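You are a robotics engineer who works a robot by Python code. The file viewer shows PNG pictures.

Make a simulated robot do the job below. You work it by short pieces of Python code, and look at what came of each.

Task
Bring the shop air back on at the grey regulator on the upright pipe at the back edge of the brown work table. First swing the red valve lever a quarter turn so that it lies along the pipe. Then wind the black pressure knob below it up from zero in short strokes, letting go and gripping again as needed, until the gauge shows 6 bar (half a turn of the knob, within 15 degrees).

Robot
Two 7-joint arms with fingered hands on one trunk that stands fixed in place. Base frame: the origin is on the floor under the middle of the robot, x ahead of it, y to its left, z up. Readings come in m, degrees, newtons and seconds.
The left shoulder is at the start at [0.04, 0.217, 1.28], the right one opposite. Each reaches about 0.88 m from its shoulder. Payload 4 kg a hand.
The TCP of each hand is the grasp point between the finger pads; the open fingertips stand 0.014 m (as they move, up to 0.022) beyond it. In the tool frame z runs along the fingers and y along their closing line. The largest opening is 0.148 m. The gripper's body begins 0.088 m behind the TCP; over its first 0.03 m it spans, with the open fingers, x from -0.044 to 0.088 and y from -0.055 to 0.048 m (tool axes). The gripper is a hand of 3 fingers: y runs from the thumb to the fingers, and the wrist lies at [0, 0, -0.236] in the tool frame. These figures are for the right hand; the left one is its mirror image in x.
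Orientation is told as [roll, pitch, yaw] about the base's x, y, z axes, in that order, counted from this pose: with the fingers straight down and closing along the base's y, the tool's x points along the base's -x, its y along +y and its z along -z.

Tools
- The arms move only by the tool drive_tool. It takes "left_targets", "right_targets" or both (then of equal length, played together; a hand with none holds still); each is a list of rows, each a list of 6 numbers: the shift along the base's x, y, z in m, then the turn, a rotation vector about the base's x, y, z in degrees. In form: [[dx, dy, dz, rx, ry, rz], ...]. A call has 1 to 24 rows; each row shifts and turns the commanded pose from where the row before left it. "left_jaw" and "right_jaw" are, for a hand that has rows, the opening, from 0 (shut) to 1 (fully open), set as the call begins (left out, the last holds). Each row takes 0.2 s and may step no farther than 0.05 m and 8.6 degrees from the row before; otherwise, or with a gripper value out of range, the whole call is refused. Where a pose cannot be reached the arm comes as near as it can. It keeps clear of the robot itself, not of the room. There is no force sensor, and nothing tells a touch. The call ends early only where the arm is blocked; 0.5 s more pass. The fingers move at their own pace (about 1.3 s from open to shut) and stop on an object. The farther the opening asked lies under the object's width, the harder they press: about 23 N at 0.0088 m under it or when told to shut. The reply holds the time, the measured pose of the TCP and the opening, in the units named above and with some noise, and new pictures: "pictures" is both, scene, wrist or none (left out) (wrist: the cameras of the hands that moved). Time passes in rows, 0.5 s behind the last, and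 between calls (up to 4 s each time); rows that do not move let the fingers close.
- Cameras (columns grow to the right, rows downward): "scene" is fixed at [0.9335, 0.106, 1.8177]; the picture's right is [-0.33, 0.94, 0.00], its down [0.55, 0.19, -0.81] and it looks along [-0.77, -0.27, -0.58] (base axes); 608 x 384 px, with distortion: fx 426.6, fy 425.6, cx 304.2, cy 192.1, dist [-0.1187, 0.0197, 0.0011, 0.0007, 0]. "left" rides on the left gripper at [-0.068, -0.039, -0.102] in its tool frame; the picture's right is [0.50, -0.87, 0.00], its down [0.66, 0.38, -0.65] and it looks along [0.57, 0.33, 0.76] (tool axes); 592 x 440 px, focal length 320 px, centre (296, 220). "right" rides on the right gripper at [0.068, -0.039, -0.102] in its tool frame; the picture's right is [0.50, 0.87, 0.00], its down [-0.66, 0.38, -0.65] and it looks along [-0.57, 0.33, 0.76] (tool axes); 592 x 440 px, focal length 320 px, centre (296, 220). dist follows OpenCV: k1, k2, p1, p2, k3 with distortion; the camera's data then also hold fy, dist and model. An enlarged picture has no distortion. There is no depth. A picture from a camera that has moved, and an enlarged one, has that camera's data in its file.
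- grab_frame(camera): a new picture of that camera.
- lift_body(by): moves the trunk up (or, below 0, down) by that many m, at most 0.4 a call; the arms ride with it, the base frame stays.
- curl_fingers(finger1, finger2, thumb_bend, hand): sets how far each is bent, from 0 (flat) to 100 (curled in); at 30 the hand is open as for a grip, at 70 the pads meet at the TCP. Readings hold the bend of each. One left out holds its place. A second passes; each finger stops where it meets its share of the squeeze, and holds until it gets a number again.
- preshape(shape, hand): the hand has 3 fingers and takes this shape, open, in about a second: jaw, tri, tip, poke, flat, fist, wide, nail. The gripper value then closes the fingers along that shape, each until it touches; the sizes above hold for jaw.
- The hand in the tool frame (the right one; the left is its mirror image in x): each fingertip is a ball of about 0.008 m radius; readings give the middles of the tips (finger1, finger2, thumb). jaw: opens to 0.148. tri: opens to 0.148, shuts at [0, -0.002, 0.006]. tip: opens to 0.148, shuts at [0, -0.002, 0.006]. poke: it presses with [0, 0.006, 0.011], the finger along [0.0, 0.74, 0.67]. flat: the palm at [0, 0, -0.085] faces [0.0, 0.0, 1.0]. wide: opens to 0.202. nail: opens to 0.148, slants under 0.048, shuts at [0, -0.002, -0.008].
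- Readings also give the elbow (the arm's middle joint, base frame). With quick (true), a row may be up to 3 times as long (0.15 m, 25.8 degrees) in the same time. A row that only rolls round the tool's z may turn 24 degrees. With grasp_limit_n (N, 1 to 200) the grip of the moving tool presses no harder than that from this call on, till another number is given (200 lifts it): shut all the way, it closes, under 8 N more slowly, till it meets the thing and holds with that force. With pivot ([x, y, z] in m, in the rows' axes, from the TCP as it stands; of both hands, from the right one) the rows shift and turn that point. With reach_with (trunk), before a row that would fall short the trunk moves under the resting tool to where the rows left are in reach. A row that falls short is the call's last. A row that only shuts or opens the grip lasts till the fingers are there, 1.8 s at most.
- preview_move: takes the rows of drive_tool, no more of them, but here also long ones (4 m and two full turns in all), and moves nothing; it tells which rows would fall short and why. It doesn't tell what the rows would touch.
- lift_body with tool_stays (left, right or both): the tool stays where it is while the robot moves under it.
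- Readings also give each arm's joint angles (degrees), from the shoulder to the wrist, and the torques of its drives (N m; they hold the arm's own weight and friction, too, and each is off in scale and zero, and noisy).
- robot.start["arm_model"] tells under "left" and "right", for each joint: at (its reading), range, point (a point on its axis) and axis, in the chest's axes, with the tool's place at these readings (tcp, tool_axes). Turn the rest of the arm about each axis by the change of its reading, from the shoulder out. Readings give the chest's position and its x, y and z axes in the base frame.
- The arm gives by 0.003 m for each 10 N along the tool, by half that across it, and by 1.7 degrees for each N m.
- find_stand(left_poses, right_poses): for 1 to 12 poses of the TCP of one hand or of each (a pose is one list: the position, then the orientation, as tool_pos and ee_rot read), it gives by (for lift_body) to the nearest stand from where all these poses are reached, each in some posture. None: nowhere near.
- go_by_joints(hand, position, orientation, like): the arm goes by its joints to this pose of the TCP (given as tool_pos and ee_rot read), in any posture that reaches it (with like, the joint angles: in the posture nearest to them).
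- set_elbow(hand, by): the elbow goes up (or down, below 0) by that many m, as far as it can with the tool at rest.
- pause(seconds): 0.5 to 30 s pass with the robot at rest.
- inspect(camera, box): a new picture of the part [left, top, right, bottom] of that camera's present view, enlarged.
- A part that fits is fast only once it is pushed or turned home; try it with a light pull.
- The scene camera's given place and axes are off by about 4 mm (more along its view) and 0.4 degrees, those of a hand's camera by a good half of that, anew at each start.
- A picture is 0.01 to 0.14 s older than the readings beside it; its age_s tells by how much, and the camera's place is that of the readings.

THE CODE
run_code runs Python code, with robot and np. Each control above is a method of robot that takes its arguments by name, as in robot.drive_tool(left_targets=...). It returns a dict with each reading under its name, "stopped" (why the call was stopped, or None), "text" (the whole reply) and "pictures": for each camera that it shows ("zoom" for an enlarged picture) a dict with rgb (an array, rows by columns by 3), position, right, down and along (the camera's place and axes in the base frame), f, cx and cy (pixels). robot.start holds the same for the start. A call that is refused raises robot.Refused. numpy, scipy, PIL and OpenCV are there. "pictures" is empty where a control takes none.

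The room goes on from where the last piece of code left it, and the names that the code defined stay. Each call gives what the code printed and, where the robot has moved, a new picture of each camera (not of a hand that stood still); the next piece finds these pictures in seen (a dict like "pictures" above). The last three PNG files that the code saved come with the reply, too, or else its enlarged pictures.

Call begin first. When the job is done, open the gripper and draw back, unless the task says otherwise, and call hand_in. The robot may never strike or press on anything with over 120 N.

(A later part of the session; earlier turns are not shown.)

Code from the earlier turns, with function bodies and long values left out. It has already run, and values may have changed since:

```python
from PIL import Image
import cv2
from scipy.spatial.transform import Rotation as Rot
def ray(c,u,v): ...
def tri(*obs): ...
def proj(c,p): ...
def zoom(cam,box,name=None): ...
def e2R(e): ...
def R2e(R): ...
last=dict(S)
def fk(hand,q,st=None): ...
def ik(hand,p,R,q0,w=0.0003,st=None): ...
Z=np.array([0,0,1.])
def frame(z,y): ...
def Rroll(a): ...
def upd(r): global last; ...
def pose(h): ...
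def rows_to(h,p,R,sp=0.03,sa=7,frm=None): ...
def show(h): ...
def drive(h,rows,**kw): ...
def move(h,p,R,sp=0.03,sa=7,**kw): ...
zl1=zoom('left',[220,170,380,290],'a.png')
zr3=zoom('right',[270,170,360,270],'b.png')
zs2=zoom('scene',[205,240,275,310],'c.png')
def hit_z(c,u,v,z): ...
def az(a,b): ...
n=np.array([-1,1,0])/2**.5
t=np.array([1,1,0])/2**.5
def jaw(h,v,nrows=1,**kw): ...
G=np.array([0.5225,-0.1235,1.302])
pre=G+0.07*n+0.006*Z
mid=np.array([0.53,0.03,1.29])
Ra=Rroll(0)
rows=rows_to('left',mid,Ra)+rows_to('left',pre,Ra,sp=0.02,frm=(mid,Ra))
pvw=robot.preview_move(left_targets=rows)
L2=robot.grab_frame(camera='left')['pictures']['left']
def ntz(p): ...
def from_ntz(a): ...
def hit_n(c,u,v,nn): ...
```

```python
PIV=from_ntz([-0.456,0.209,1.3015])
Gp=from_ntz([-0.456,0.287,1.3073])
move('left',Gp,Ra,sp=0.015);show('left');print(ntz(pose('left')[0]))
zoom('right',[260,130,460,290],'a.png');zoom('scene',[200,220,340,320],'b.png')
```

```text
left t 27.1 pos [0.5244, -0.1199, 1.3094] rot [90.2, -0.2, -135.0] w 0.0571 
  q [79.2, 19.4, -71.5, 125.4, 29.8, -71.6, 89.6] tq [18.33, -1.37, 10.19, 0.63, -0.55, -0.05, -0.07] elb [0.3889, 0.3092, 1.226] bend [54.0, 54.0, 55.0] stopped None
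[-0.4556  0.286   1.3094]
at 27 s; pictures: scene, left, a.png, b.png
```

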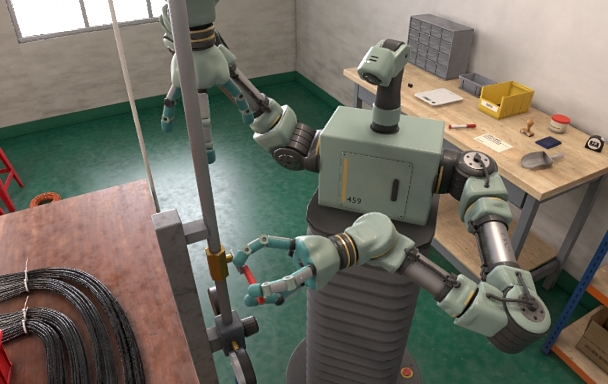

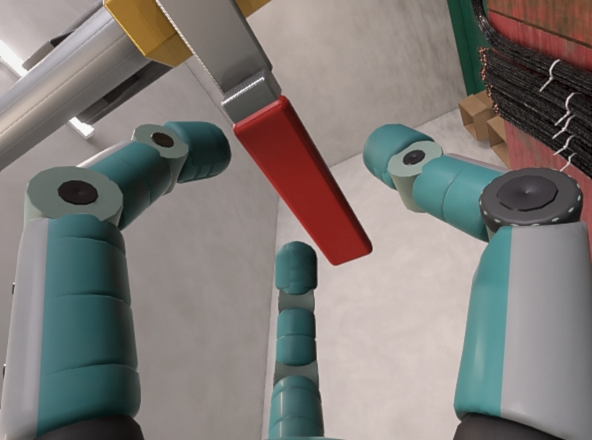

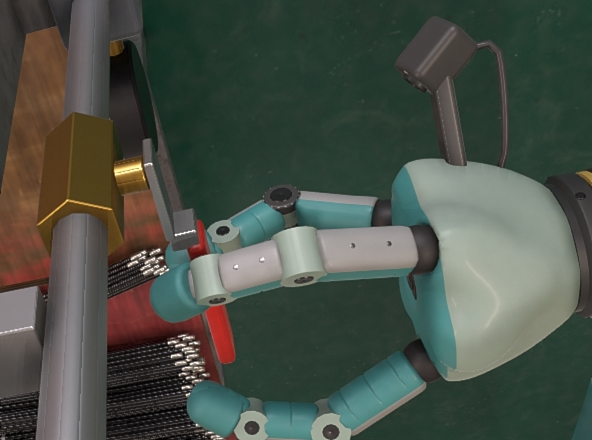

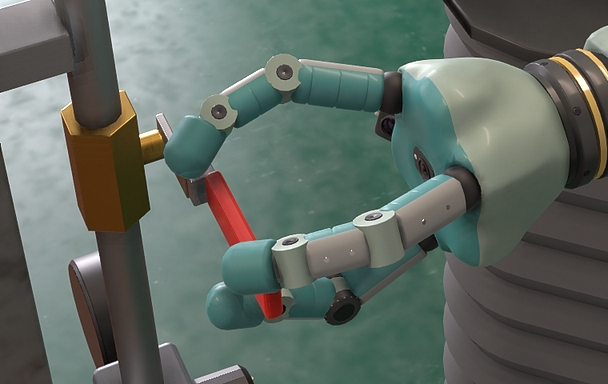

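```python
drive('left',[[0.0005,0.0005,-0.0015,0,0,0]])
r=jaw('left',0.0,grasp_limit_n=15);show('left');print(last['left_fingertips'])
r=upd(robot.pause(seconds=0.5));show('left')
def swing(deg,step=2.5,**kw):
    N=int(np.ceil(abs(deg)/step));rv=n*deg/N
    p=pose('left')[0]
    pv=PIV-p; pv=pv-n*(pv@n)
    return drive('left',[[0,0,0,*map(float,rv)]]*N,pivot=pv.tolist(),**kw)
zoom('scene',[200,220,340,320],'a.png')
swing(4,step=1);show('left');print(ntz(pose('left')[0]),last['left_fingertips'])
zoom('scene',[200,220,340,320],'b.png')
```

```text
left t 29.6 pos [0.5249, -0.1189, 1.3081] rot [90.3, -0.2, -134.9] w 0.0123 
  q [79.0, 19.6, -71.5, 125.4, 29.6, -71.3, 89.4] tq [17.1, -1.28, 8.9, 0.5, -0.15, 0.11, -0.06] elb [0.3887, 0.3115, 1.224] bend [69.0, 69.0, 63.0] stopped None
[[-0.0083, 0.0057, 0.0071], [0.0079, 0.0053, 0.0076], [-0.0004, -0.0213, 0.0064]]
left t 30.1 pos [0.5285, -0.1203, 1.3082] rot [90.2, -0.2, -134.9] w 0.0134 
  q [79.0, 19.5, -71.5, 125.2, 29.5, -71.2, 89.4] tq [16.79, -0.53, 8.88, 1.32, -0.31, 0.06, -0.04] elb [0.3887, 0.3115, 1.224] bend [71.0, 71.0, 63.0] stopped None
left t 31.2 pos [0.5278, -0.1201, 1.3064] rot [90.4, -3.4, -134.7] w 0.0118 
  q [77.5, 19.1, -70.4, 125.2, 29.3, -71.6, 91.2] tq [13.2, -0.4, 5.08, 1.57, 1.07, 0.21, 0.09] elb [0.388, 0.3083, 1.2129] bend [70.0, 70.0, 64.0] stopped None
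[-0.4581  0.2883  1.3064] [[-0.0061, 0.0043, 0.0051], [0.0056, 0.0066, 0.0051], [-0.0007, -0.0177, 0.0049]]
at 31 s; pictures: scene, left, a.png, b.png
```

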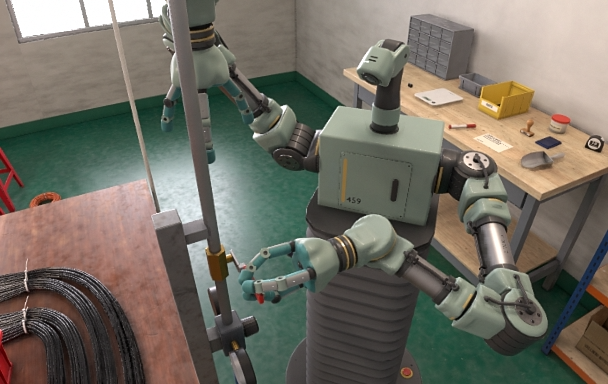

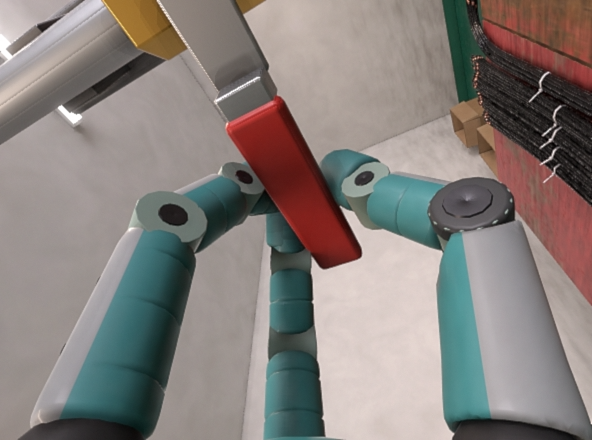

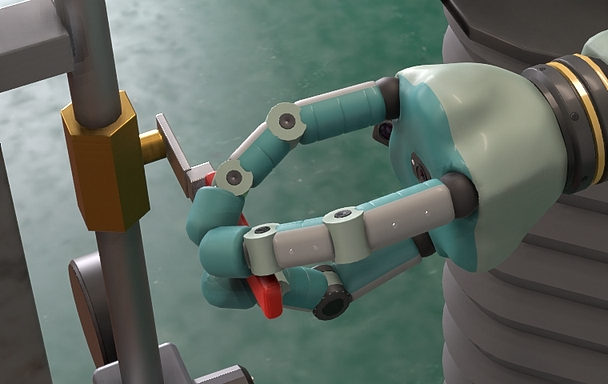

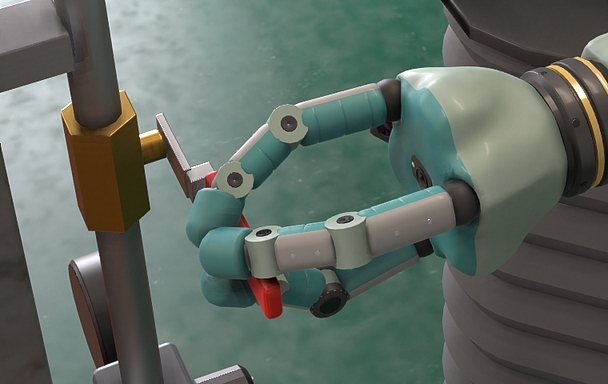

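```python
Lc=seen['left']
swing(-4,step=2);show('left');print(ntz(pose('left')[0]),last['left_fingertips'])
def tips(h='left'):
    p,R=pose(h);return [p+R@np.array(f) for f in last[h+'_fingertips']]
def mark(c,pts,name,s=2):
    im=cv2.resize(c['rgb'],None,fx=s,fy=s,interpolation=cv2.INTER_CUBIC).copy()
    for p in pts:
        u=(proj(c,p)+.5)*s-.5;cv2.drawMarker(im,(int(round(u[0])),int(round(u[1]))),(255,255,0),cv2.MARKER_CROSS,12,1)
    Image.fromarray(im).save(name)
cor=[from_ntz([-0.453,a,b]) for a in (0.246,0.320) for b in (1.2925,1.3105)]
mark(zoom('left',[200,80,420,290]),tips()+cor,'a.png')
mark(zoom('right',[290,170,400,280]),tips()+cor,'b.png')
mark(zoom('scene',[225,240,305,315]),tips()+cor,'c.png')
```

```text
left t 31.9 pos [0.5264, -0.1202, 1.3071] rot [90.5, -0.2, -134.9] w 0.0117 
  q [78.4, 19.5, -71.3, 125.2, 28.9, -71.0, 89.0] tq [16.84, -0.04, 7.85, 1.67, 0.16, 0.21, -0.11] elb [0.3881, 0.3107, 1.2197] bend [70.0, 70.0, 64.0] stopped None
[-0.4572  0.2872  1.3071] [[-0.0061, 0.0043, 0.0051], [0.005, 0.0049, 0.0051], [-0.0002, -0.018, 0.0049]]
at 32 s; pictures: scene, left, a.png, b.png, c.png
```

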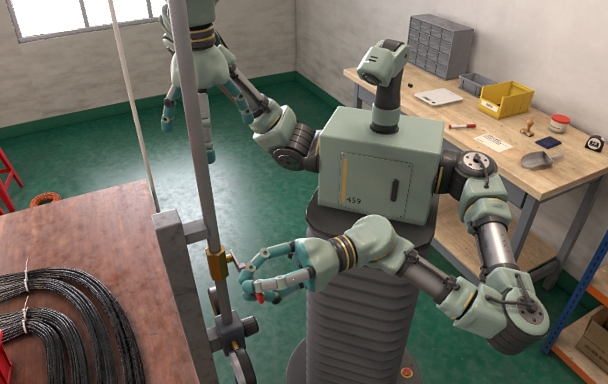

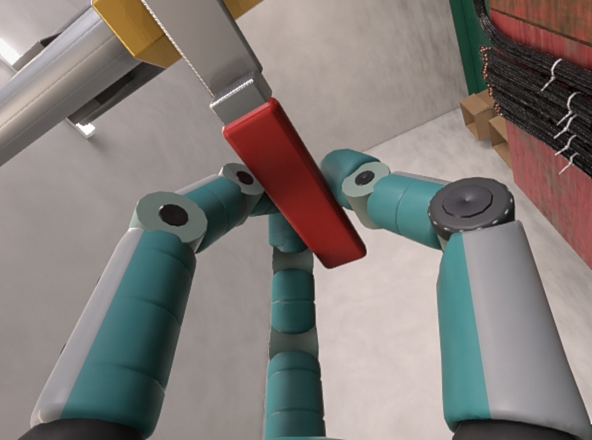

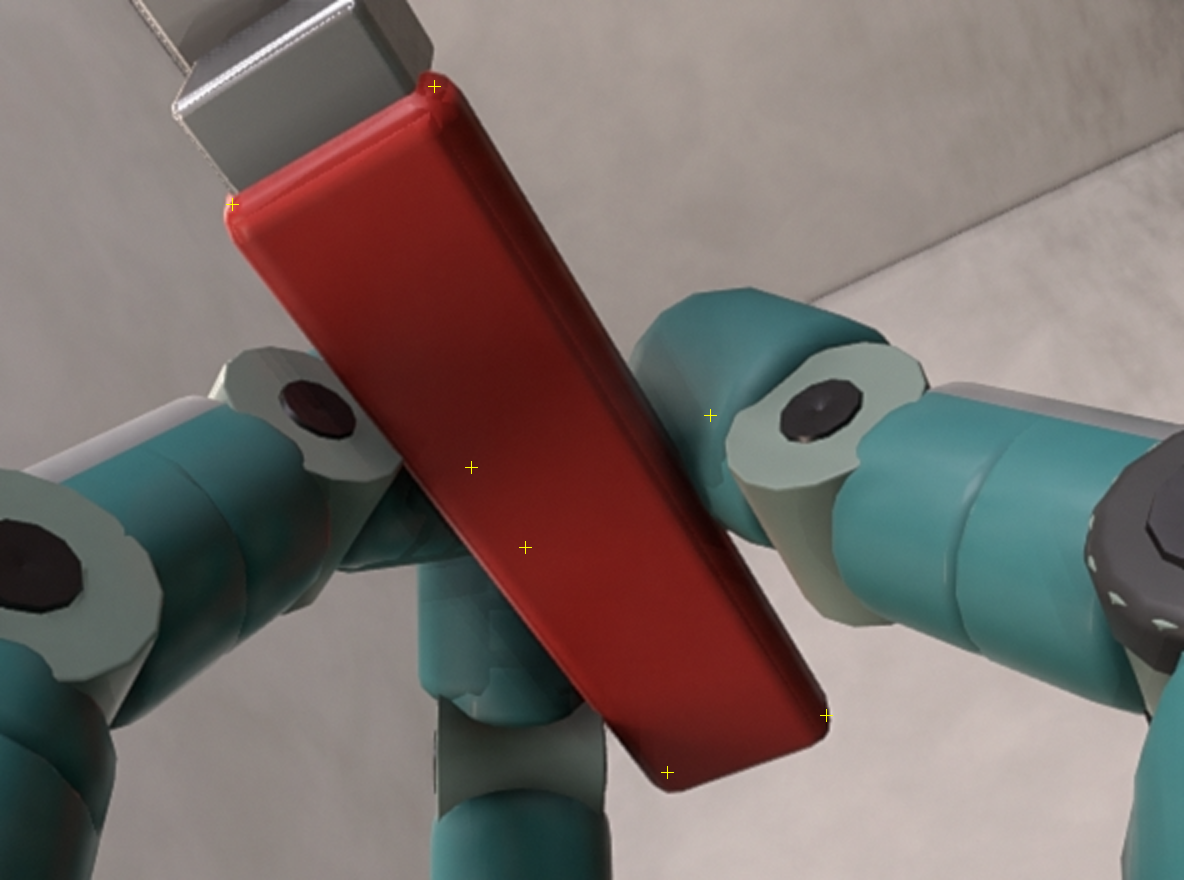

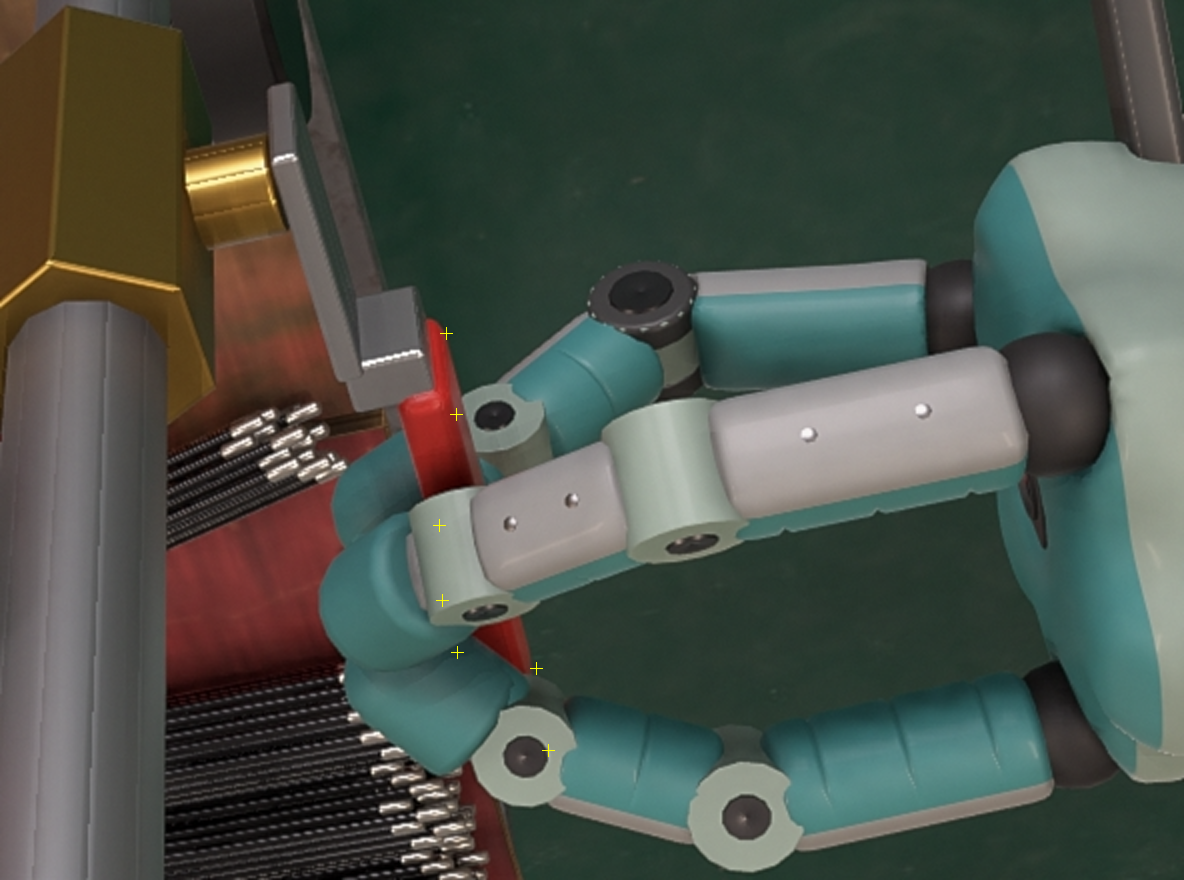

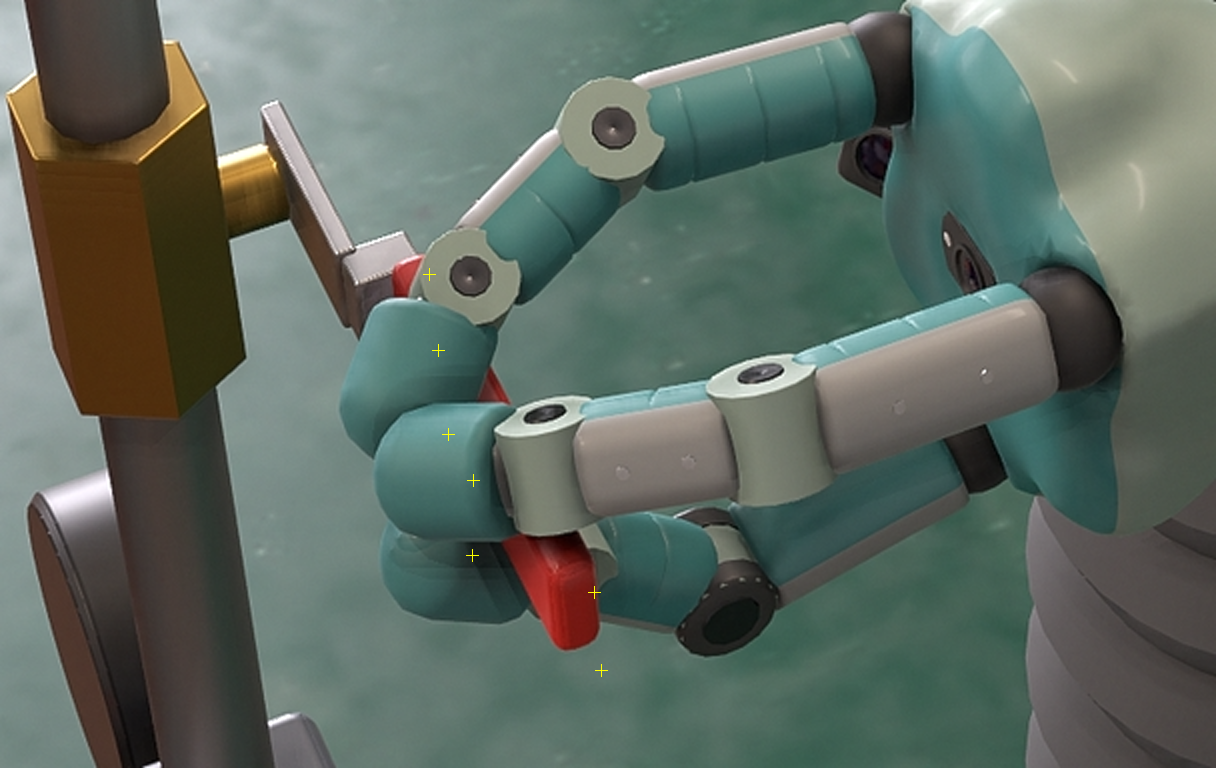

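```python
jaw('left',0.35);show('left')
def avgpose(h='left',k=3):
    P=[];Rs=[]
    for i in range(k):
        upd(robot.pause(seconds=0.5));p,R=pose(h);P.append(p);Rs.append(R)
    return np.mean(P,0),Rot.from_matrix(Rs).mean().as_matrix()
pm,Rm=avgpose();print(ntz(pm))
Gp=from_ntz([-0.4505,0.287,1.3073])
drive('left',rows_to('left',Gp,Ra,sp=0.005,frm=(pm,Rm)))
pm,Rm=avgpose();print(ntz(pm),R2e(Rm))
r=jaw('left',0.0,grasp_limit_n=18);upd(robot.pause(seconds=0.5));show('left');print(last['left_fingertips'])
zoom('left',[200,80,420,290],'a.png');zoom('scene',[225,240,305,315],'b.png')
```

```text
left t 33.1 pos [0.5265, -0.121, 1.3048] rot [90.3, -0.2, -135.0] w 0.052 
  q [78.4, 19.6, -71.4, 125.5, 29.1, -71.1, 89.0] tq [17.66, -1.43, 9.97, 0.78, -0.58, -0.03, 0.0] elb [0.3862, 0.3108, 1.2213] bend [56.0, 56.0, 56.0] stopped None
[-0.4553  0.2878  1.3066]
[-0.4517  0.2865  1.3074] [  90.     0.  -135.1]
left t 39.1 pos [0.5223, -0.1177, 1.3083] rot [90.1, 0.0, -135.1] w 0.0133 
  q [79.1, 19.8, -71.2, 126.3, 30.6, -72.2, 89.2] tq [16.32, -0.98, 7.75, 0.65, 0.09, 0.21, -0.07] elb [0.39, 0.3109, 1.2235] bend [68.0, 68.0, 61.0] stopped None
[[-0.0083, 0.0058, 0.0082], [0.0068, 0.0059, 0.0075], [0.0002, -0.0251, 0.0054]]
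at 39 s; pictures: scene, left, a.png, b.png
```

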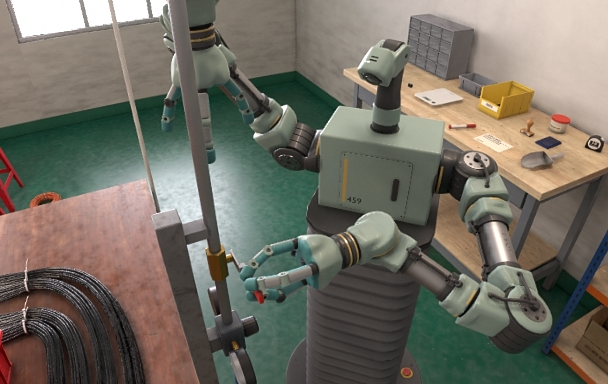

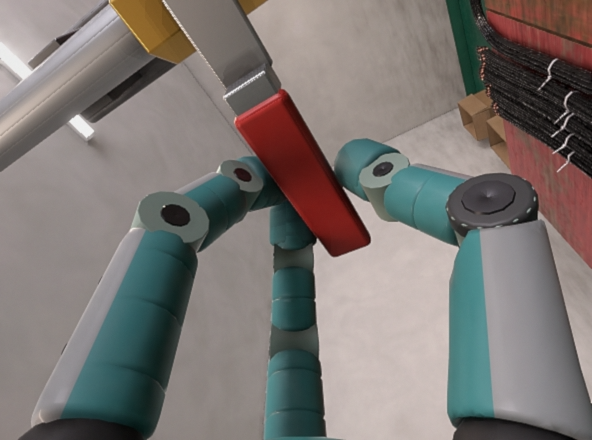

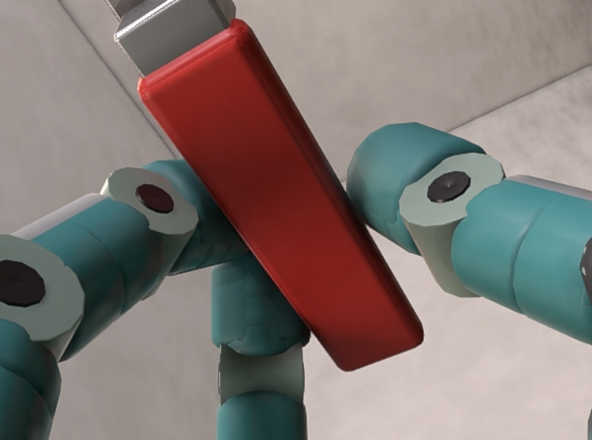

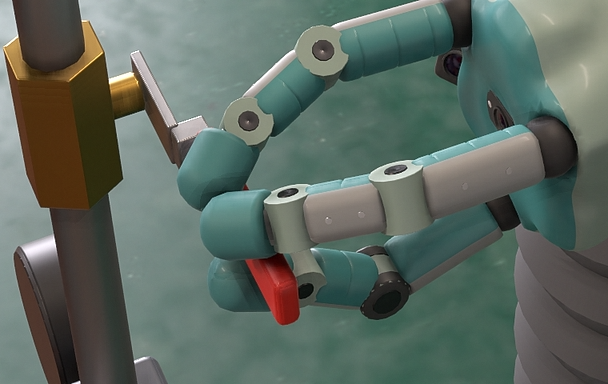

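```python
PIV=from_ntz([-0.456,0.209,1.3005])
def fext(tq0,h='left'):
    q=np.array(last[h+'_joint angles']);p,R,_=fk(h,q);J=np.zeros((3,7))
    for i in range(7):
        d=np.zeros(7);d[i]=0.01;J[:,i]=(fk(h,q+d)[0]-p)/np.radians(0.01)
    return ntz(np.linalg.lstsq(J.T,np.array(last[h+'_joint torques'])-tq0,rcond=None)[0])
tq0=np.array([17.66,-1.0,9.5,0.7,-0.55,0,0])
for k in range(2):
    swing(-3,step=1);show('left');print(ntz(pose('left')[0]),last['left_fingertips'],'F',fext(tq0))
zoom('left',[200,80,420,290],'a.png');zoom('scene',[225,240,305,315],'b.png')
```

```text
left t 40.0 pos [0.5239, -0.1195, 1.3094] rot [89.8, 2.5, -135.0] w 0.0146 
  q [80.1, 19.8, -71.9, 126.2, 30.8, -72.5, 87.7] tq [19.56, -0.47, 11.14, 1.8, -0.99, 0.23, -0.15] elb [0.3909, 0.3106, 1.2303] bend [71.0, 71.0, 61.0] stopped None
[-0.455   0.286   1.3094] [[-0.0059, 0.0046, 0.0051], [0.0044, 0.0031, 0.0062], [0.0001, -0.0232, 0.0052]] F [4.6315 0.2559 3.2751]
left t 41.2 pos [0.5229, -0.1214, 1.311] rot [89.6, 5.9, -135.1] w 0.0146 
  q [81.4, 20.0, -72.8, 126.2, 31.3, -72.5, 85.5] tq [21.55, 0.15, 13.38, 1.51, -1.86, 0.11, -0.24] elb [0.3912, 0.3126, 1.2374] bend [71.0, 71.0, 61.0] stopped None
[-0.4556  0.2839  1.311 ] [[-0.0051, 0.0027, 0.0047], [0.0047, 0.0023, 0.006], [0.0009, -0.0243, 0.0062]] F [4.8873 1.5891 7.5761]
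at 41 s; pictures: scene, left, a.png, b.png
```

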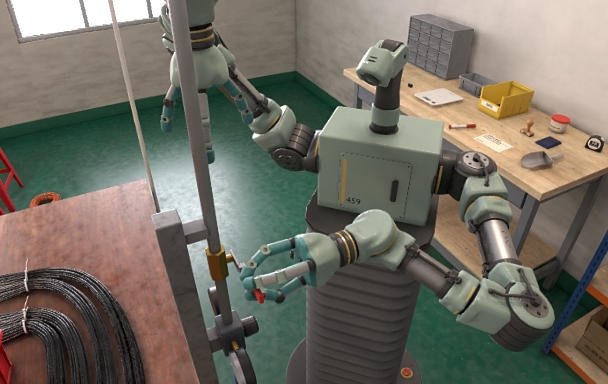

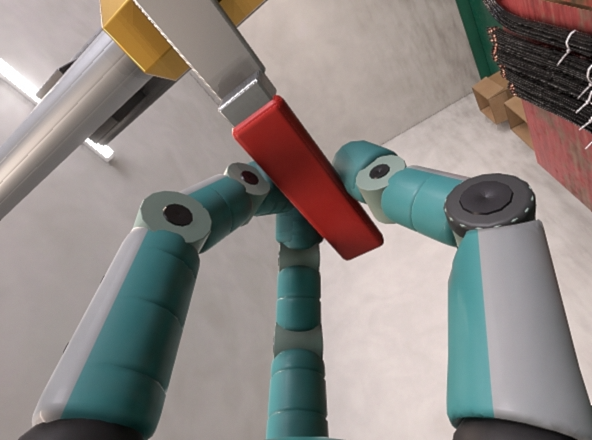

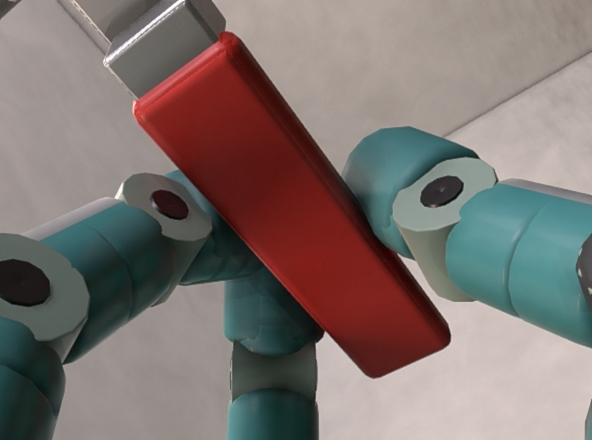

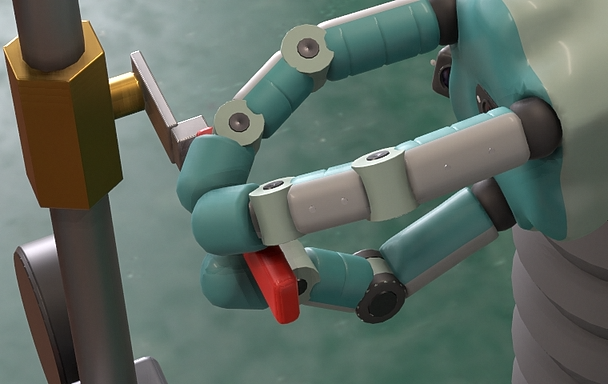

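```python
def redtip(name=None):
    z=zoom('scene',[215,225,305,325],name);im=z['rgb'].astype(int)
    m=(im[...,0]>110)&(im[...,0]>2.2*im[...,1])&(im[...,0]>2.2*im[...,2])
    ys,xs=np.nonzero(m)
    k=ys>=np.percentile(ys,98)
    return np.array([xs[k].mean(),ys[k].mean()]).round(1),len(ys)
print(redtip())
ang=-6
swing(6,step=2);ang=0;print(ang,ntz(pose('left')[0]),'F',fext(tq0),redtip())
for k in range(5):
    swing(2.5,step=1.25);ang+=2.5
    F=fext(tq0);print(ang,ntz(pose('left')[0]),last['left_ee_rot'],last['left_bend'],'F',F,redtip())
    if np.linalg.norm(F)>18: break
zoom('left',[200,80,420,290],'a.png');zoom('scene',[225,240,305,315],'b.png')
```

```text
(array([307.9, 295.9]), 1008)
0 [-0.4544  0.2874  1.3096] F [ 6.8564 -0.4923 -5.9365] (array([307.8, 295.8]), 967)
2.5 [-0.4545  0.2861  1.3084] [89.9, -2.1, -134.7] [70.0, 71.0, 62.0] F [10.022  -1.2325 -9.7441] (array([308. , 296.7]), 948)
5.0 [-0.4546  0.2879  1.3065] [90.4, -4.3, -134.9] [69.0, 71.0, 62.0] F [  6.8575  -1.9771 -15.8057] (array([308. , 296.7]), 918)
7.5 [-0.4545  0.2878  1.3054] [90.6, -7.0, -135.0] [69.0, 70.0, 63.0] F [  9.8618  -2.4552 -19.3915] (array([308. , 296.7]), 930)
at 45 s; pictures: scene, left, a.png, b.png
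```

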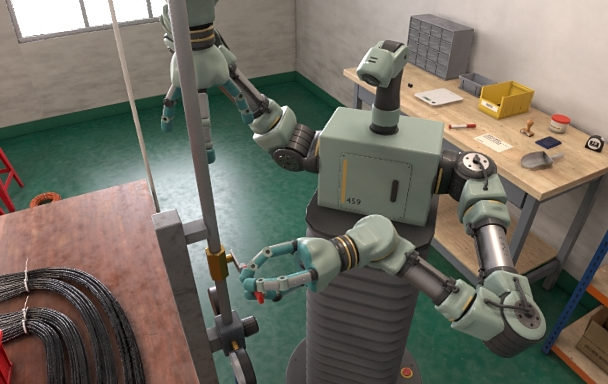

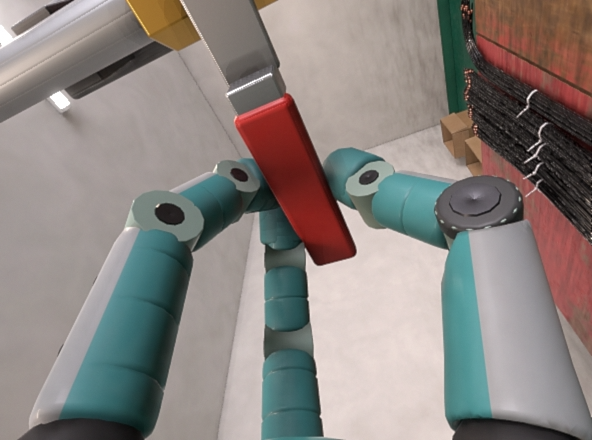

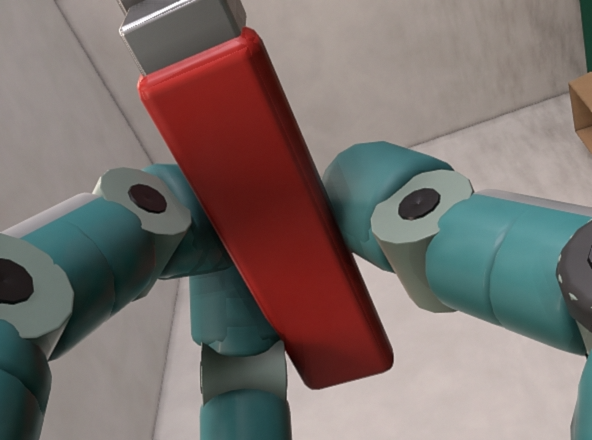

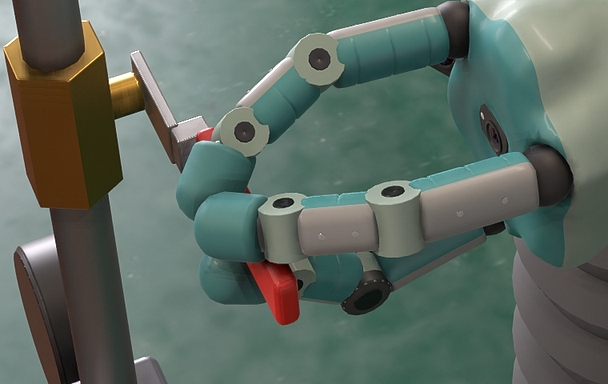

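```python
swing(-12.5,step=2.5);ang=-5;print(ang,ntz(pose('left')[0]),'F',fext(tq0),redtip())
for k in range(5):
    swing(-2.5,step=1.25);ang-=2.5
    F=fext(tq0);print(ang,ntz(pose('left')[0]),last['left_ee_rot'],last['left_bend'],'F',F,redtip())
    if np.linalg.norm(F)>20: break
zoom('left',[200,80,420,290],'a.png');zoom('scene',[225,240,305,315],'b.png')
```

```text
-5 [-0.4544  0.2851  1.3115] F [6.9815 0.1008 6.6196] (array([308. , 296.7]), 1005)
-7.5 [-0.4556  0.2843  1.3132] [89.5, 6.9, -134.9] [71.0, 71.0, 61.0] F [6.8525 1.1076 7.0913] (array([307.5, 293. ]), 1001)
-10.0 [-0.4551  0.2834  1.3161] [89.4, 9.7, -134.7] [71.0, 71.0, 61.0] F [7.8415 0.3205 7.9495] (array([306.6, 283.7]), 1062)
-12.5 [-0.4554  0.2833  1.3204] [89.3, 12.2, -135.1] [71.0, 71.0, 61.0] F [ 5.593  -0.5595  7.5733] (array([305.6, 274.8]), 1097)
-15.0 [-0.4553  0.2832  1.3228] [89.4, 14.6, -135.2] [71.0, 71.0, 61.0] F [6.1322 0.8182 7.5324] (array([305.3, 269. ]), 1135)
-17.5 [-0.455   0.2811  1.3281] [89.4, 17.5, -135.1] [71.0, 71.0, 61.0] F [7.9374 0.8875 7.3747] (array([303.6, 256.7]), 1176)
at 50 s; pictures: scene, left, a.png, b.png
```

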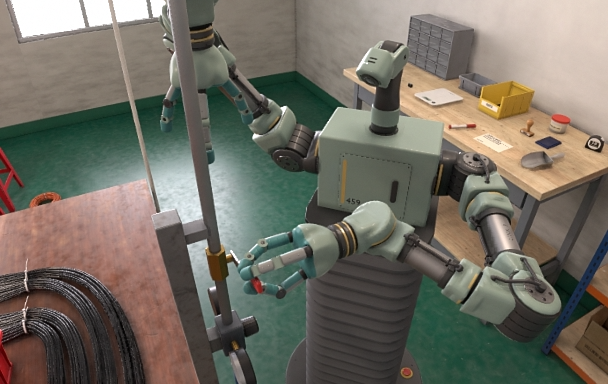

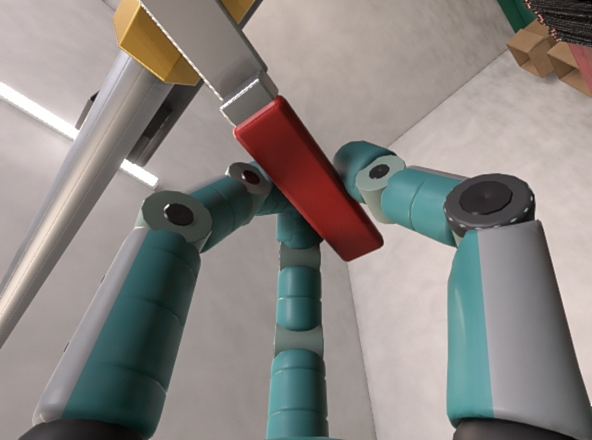

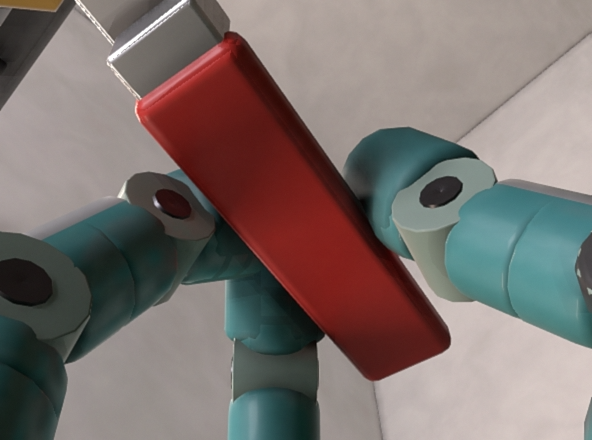

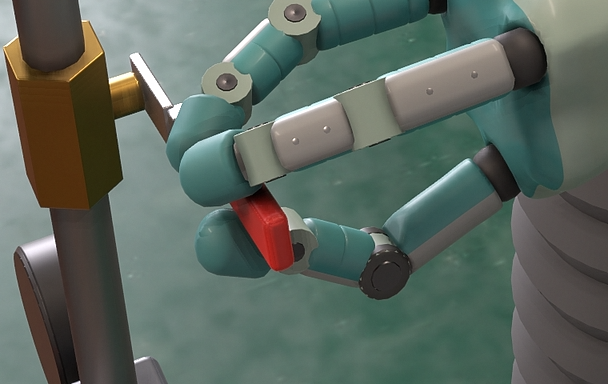

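```python
drive('right',[[-0.005,-0.0125,0.004,0,0,0]]*4);show('right');print(last['chest position'])
for k in range(4):
    swing(-15,step=2.5);ang-=15
    F=fext(tq0);print(ang,ntz(pose('left')[0]),last['left_ee_rot'],last['left_bend'],'F',F,last['left_joint angles'],last['stopped'])
    if np.linalg.norm(F)>22 or last['stopped']: break
zoom('scene',[180,170,330,300],'b.png')
```

```text
right t 51.9 pos [0.3533, -0.3053, 1.4999] rot [0.4, 0.1, -0.1] w 0.148 
  q [168.0, 32.3, -134.6, 72.3, -108.0, 161.9, 45.5] tq [7.53, -5.06, 1.94, -4.21, -0.02, 0.01, -0.15] elb [0.1276, -0.3953, 1.5882] bend [30.0, 30.0, 30.0] stopped None
[0.0082, -0.0027, 1.2794]
-32.5 [-0.4566  0.2713  1.3448] [89.1, 32.0, -135.1] [71.0, 71.0, 61.0] F [ 0.7616 -2.729   7.745 ] [94.7, 19.3, -80.2, 125.8, 34.7, -74.2, 71.0] None
-47.5 [-0.4564  0.2581  1.3587] [89.1, 47.4, -135.4] [71.0, 71.0, 61.0] F [ 4.7265 -0.6498  8.2787] [101.0, 18.2, -83.9, 125.9, 36.1, -75.1, 61.7] None
-62.5 [-0.4564  0.2413  1.3688] [88.6, 62.2, -136.1] [71.0, 71.0, 61.0] F [ 4.1874 -0.7829  8.6083] [107.7, 16.2, -88.5, 126.0, 37.0, -76.3, 54.2] None
-77.5 [-0.4558  0.2239  1.3762] [87.9, 77.1, -136.8] [71.0, 71.0, 61.0] F [ 3.8546 -1.0809  8.5574] [112.9, 13.5, -92.1, 126.3, 37.7, -78.0, 46.0] None
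at 58 s; pictures: scene, right, left, b.png
```

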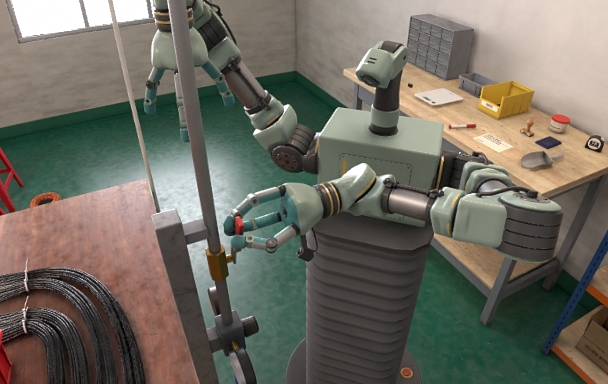

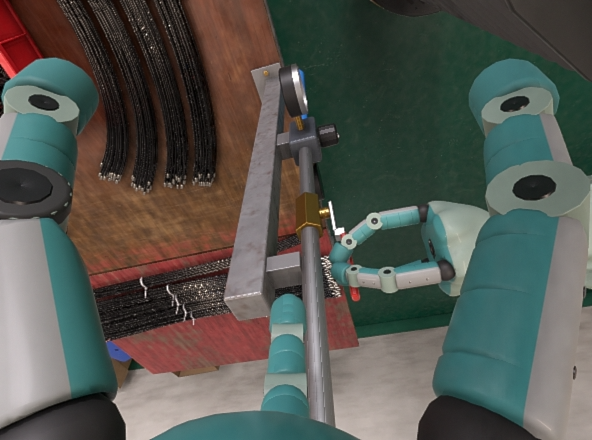

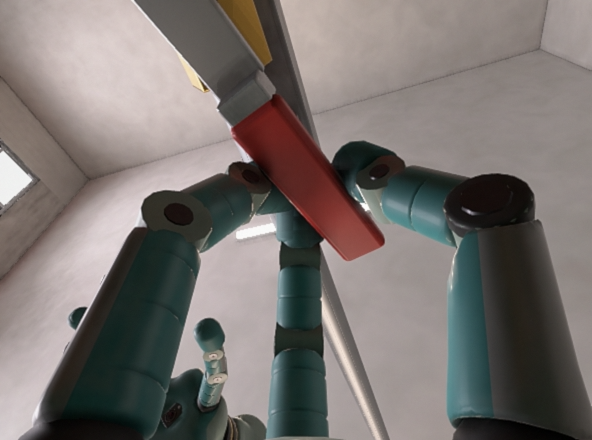

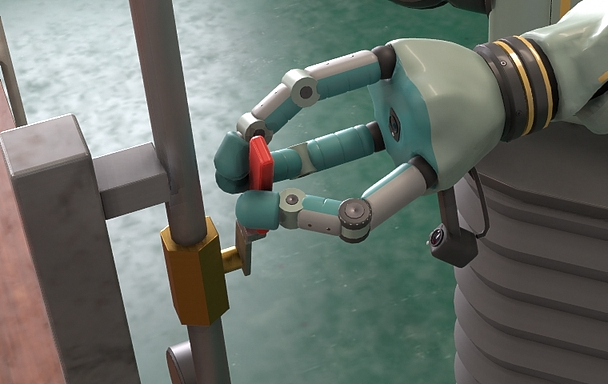

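```python
swing(-14.5,step=2.5);ang-=14.5
print(ang,ntz(pose('left')[0]),'F',fext(tq0),last['left_joint torques'])
for k in range(4):
    swing(-2,step=1);ang-=2
    F=fext(tq0);print(ang,ntz(pose('left')[0]),last['left_bend'],'F',F,last['left_joint torques'],last['stopped'])
    if abs(F[1])>9 or last['stopped']: break
zoom('scene',[180,170,330,300],'b.png')
zoom('right',[270,170,400,320],'c.png')
```

```text
-92.0 [-0.4562  0.2052  1.3766] F [ 4.3688 -0.9772  8.1594] [20.69, 0.36, 14.08, 0.39, -2.29, -0.91, -0.46]
-94.0 [-0.4551  0.2015  1.3749] [71.0, 71.0, 61.0] F [4.6807 0.2467 8.1715] [19.43, 1.49, 14.74, 0.04, -2.54, -0.8, -0.45] None
-96.0 [-0.4562  0.1985  1.3757] [71.0, 71.0, 61.0] F [ 1.7565 -1.0942  9.0476] [20.55, 0.55, 14.48, -0.47, -2.54, -1.04, -0.46] None
-98.0 [-0.4543  0.1991  1.3753] [71.0, 71.0, 61.0] F [ 2.9269 -2.6045  7.0108] [19.76, -0.52, 14.19, 0.65, -2.17, -0.57, -0.45] None
-100.0 [-0.4543  0.1986  1.3749] [71.0, 71.0, 61.0] F [ 1.9822 -5.4568  6.791 ] [19.74, -2.04, 14.67, 1.31, -2.58, -0.08, -0.5] None
at 63 s; pictures: scene, left, b.png, c.png
```

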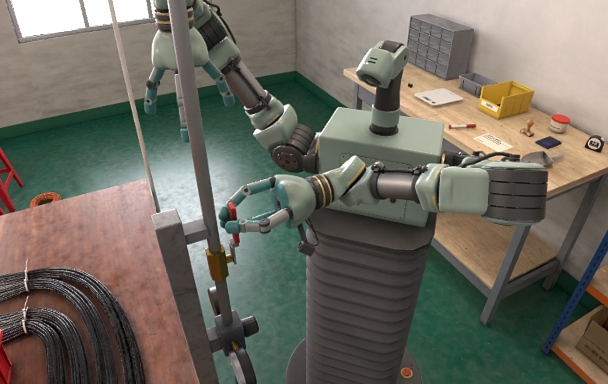

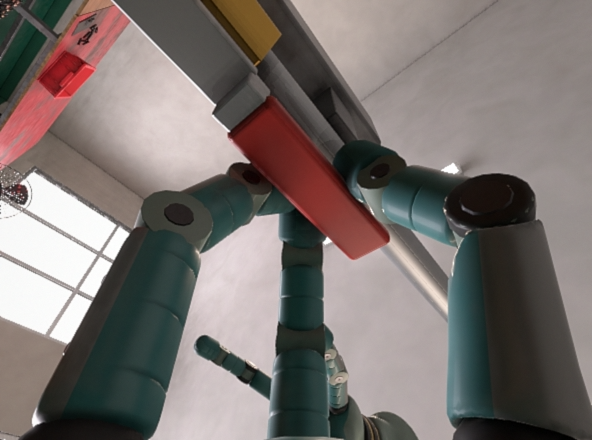

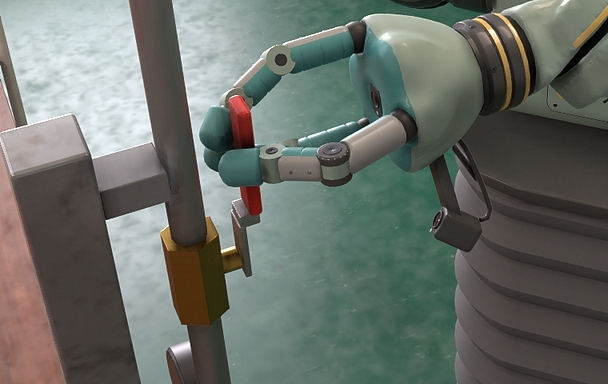

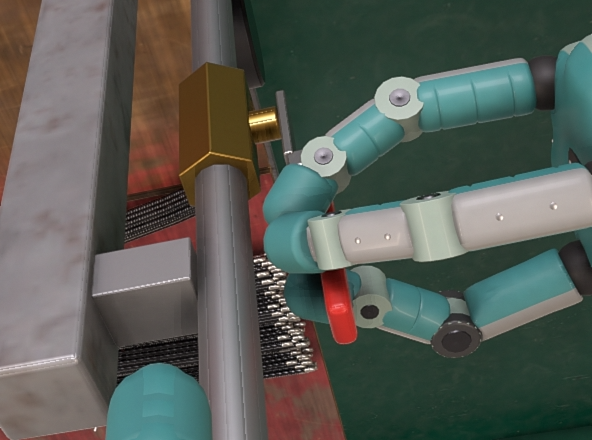

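```python
swing(6,step=2);ang+=6
jaw('left',0.4);show('left');print(ntz(pose('left')[0]),last['left_fingertips'])
drive('left',[[*map(float,0.015*n),0,0,0]]*4);show('left');print(ntz(pose('left')[0]))
zs5=zoom('scene',[180,170,330,300],'b.png')
zr5=zoom('right',[270,170,400,320],'c.png')
```

```text
left t 65.5 pos [0.4604, -0.1792, 1.3796] rot [-88.2, 86.0, 46.8] w 0.0607 
  q [118.9, 9.9, -96.5, 126.8, 38.4, -80.4, 37.5] tq [16.17, 2.72, 9.16, -1.76, -0.65, -0.53, -0.13] elb [0.3635, 0.2526, 1.4534] bend [54.0, 54.0, 54.0] stopped None
[-0.4523  0.1988  1.3796] [[-0.0327, 0.0188, 0.0057], [0.0333, 0.0188, 0.006], [0.0, -0.0382, 0.0053]]
left t 66.8 pos [0.4178, -0.1356, 1.3818] rot [-87.8, 85.9, 47.4] w 0.0606 
  q [121.7, 14.2, -95.0, 138.5, 44.3, -89.1, 43.0] tq [14.36, 1.77, 8.12, -1.61, -0.65, -0.63, -0.08] elb [0.3492, 0.2753, 1.467] bend [54.0, 54.0, 54.0] stopped None
[-0.3913  0.1995  1.3818]
at 67 s; pictures: scene, left, b.png, c.png
```

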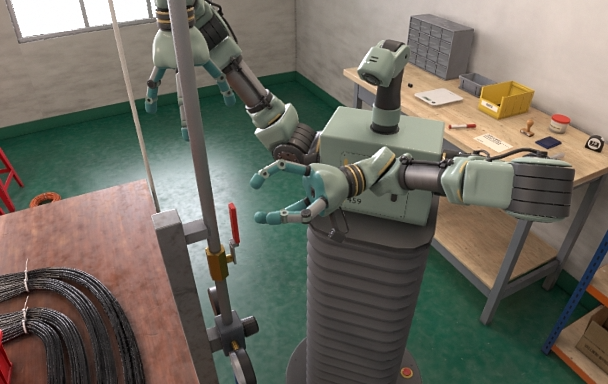

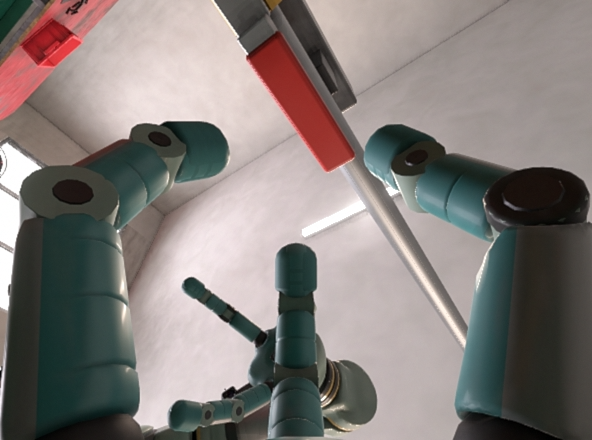

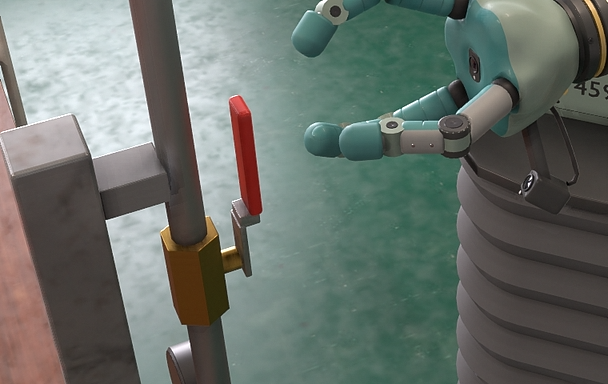

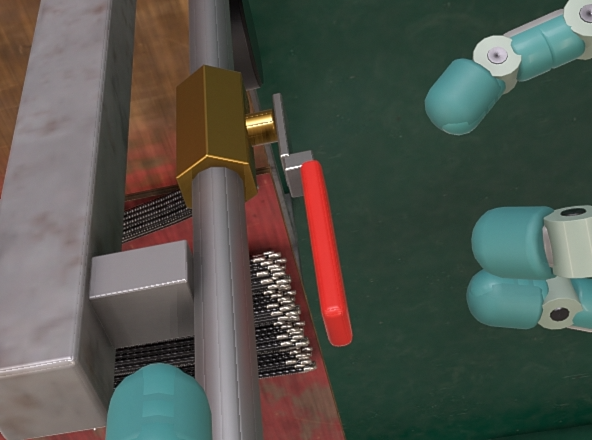

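```python
Lv=seen['left']
print('lever corners',[ntz(hit_n(Lv,u,v,-0.4505)) for u,v in [(248,58),(279,33),(328,171),(354,156)]])
preK=from_ntz([-0.375,0.209,1.102])
rows=rows_to('left',preK,Rroll(120),sp=0.025)
print(robot.preview_move(left_targets=rows)['text'])
drive('left',rows);show('left');print(ntz(pose('left')[0]),last['chest position'])
K1=robot.grab_frame(camera='left')['pictures']['left']
Image.fromarray(K1['rgb']).resize((1184,880),Image.LANCZOS).save('a.png')
```

```text
lever corners [array([-0.4505,  0.2029,  1.3358]), array([-0.4505,  0.2206,  1.3356]), array([-0.4505,  0.2028,  1.4086]), array([-0.4505,  0.2198,  1.4083])]
every row is in reach
left fingertips at the last pose, as now bent (base frame): [[0.416, -0.122, 1.063], [0.393, -0.145, 1.12], [0.44, -0.099, 1.12]]
left t 69.7 pos [0.4098, -0.1191, 1.1006] rot [-90.5, 59.8, 44.5] w 0.0606 
  q [87.8, 4.4, -133.2, 134.2, 5.1, -115.3, 35.9] tq [16.32, -0.03, 7.71, 1.6, -0.57, -0.82, -0.19] elb [0.4049, 0.221, 1.2474] bend [54.0, 54.0, 54.0] stopped None
[-0.374   0.2056  1.1006] [0.0037, -0.0014, 1.2806]
at 70 s; pictures: scene, left, a.png
```

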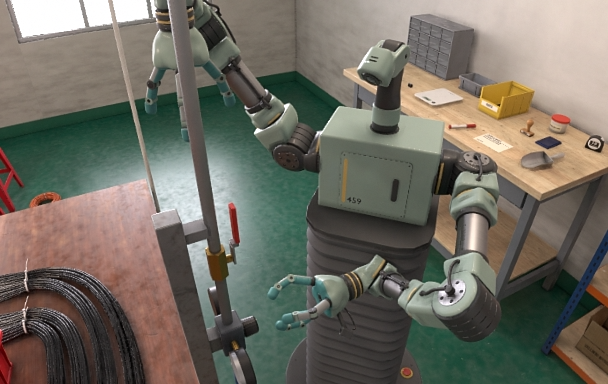

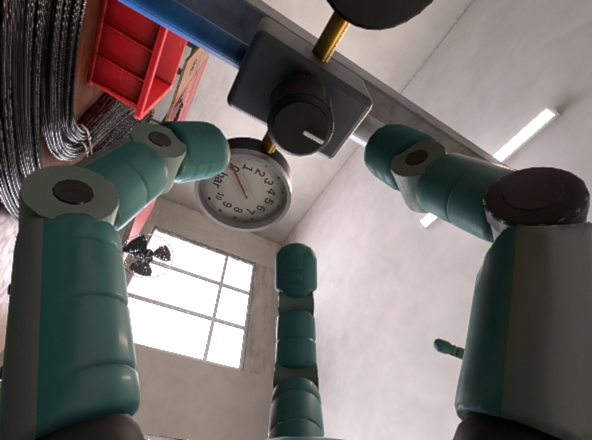

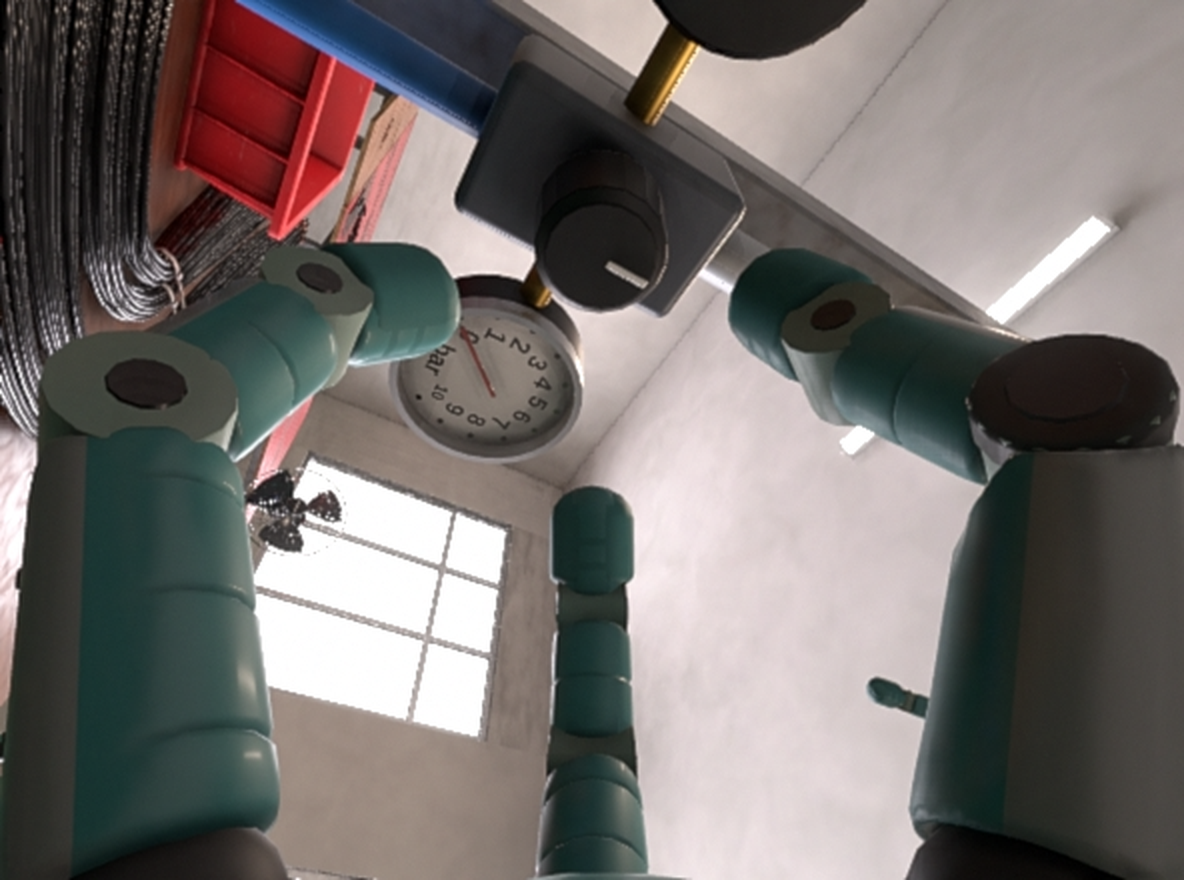

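```python
def roll(deg,step=20,**kw):
    N=int(np.ceil(abs(deg)/step));z=pose('left')[1][:,2]
    return drive('left',[[0,0,0,*map(float,z*deg/N)]]*N,**kw)
pm,Rm=avgpose(k=2);drive('left',rows_to('left',preK,Rroll(120),frm=(pm,Rm)))
views=[]
for a,name in [(120,'a.png'),(210,'b.png'),(30,'c.png')]:
    move('left',pose('left')[0],Rroll(a),sa=8);upd(robot.pause(seconds=0.5));show('left')
    views.append(zoom('left',[240,65,360,165],name));print(ntz(views[-1]['position']),ntz(pose('left')[0]))
```

```text
left t 72.6 pos [0.4147, -0.117, 1.1003] rot [-90.3, 60.0, 45.1] w 0.0606 
  q [87.5, 5.4, -132.3, 134.0, 4.7, -114.0, 34.6] tq [15.57, -0.42, 7.35, 1.68, -0.7, -0.69, -0.14] elb [0.4036, 0.2271, 1.2443] bend [54.0, 54.0, 54.0] stopped None
[-0.2744  0.2773  1.0628] [-0.376   0.2105  1.1003]
left t 76.1 pos [0.4142, -0.1167, 1.1014] rot [-89.8, -29.8, 44.9] w 0.0606 
  q [88.5, 5.0, -133.1, 134.2, 5.1, -114.1, -54.0] tq [15.83, -0.14, 7.1, 1.73, -0.66, -0.73, -0.05] elb [0.4026, 0.2237, 1.249] bend [54.0, 54.0, 54.0] stopped None
[-0.2753  0.2492  1.1708] [-0.3754  0.2104  1.1014]
left t 81.7 pos [0.4149, -0.1161, 1.1015] rot [90.1, 29.8, -135.0] w 0.0606 
  q [40.1, 20.2, -80.4, 134.0, -8.9, -68.7, 51.9] tq [11.6, -2.23, 6.83, 3.06, -0.54, 0.16, -0.12] elb [0.2725, 0.3128, 1.0141] bend [54.0, 54.0, 54.0] stopped None
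[-0.2746  0.172   1.034 ] [-0.3755  0.2113  1.1015]
at 82 s; pictures: scene, left, a.png, b.png, c.png
```

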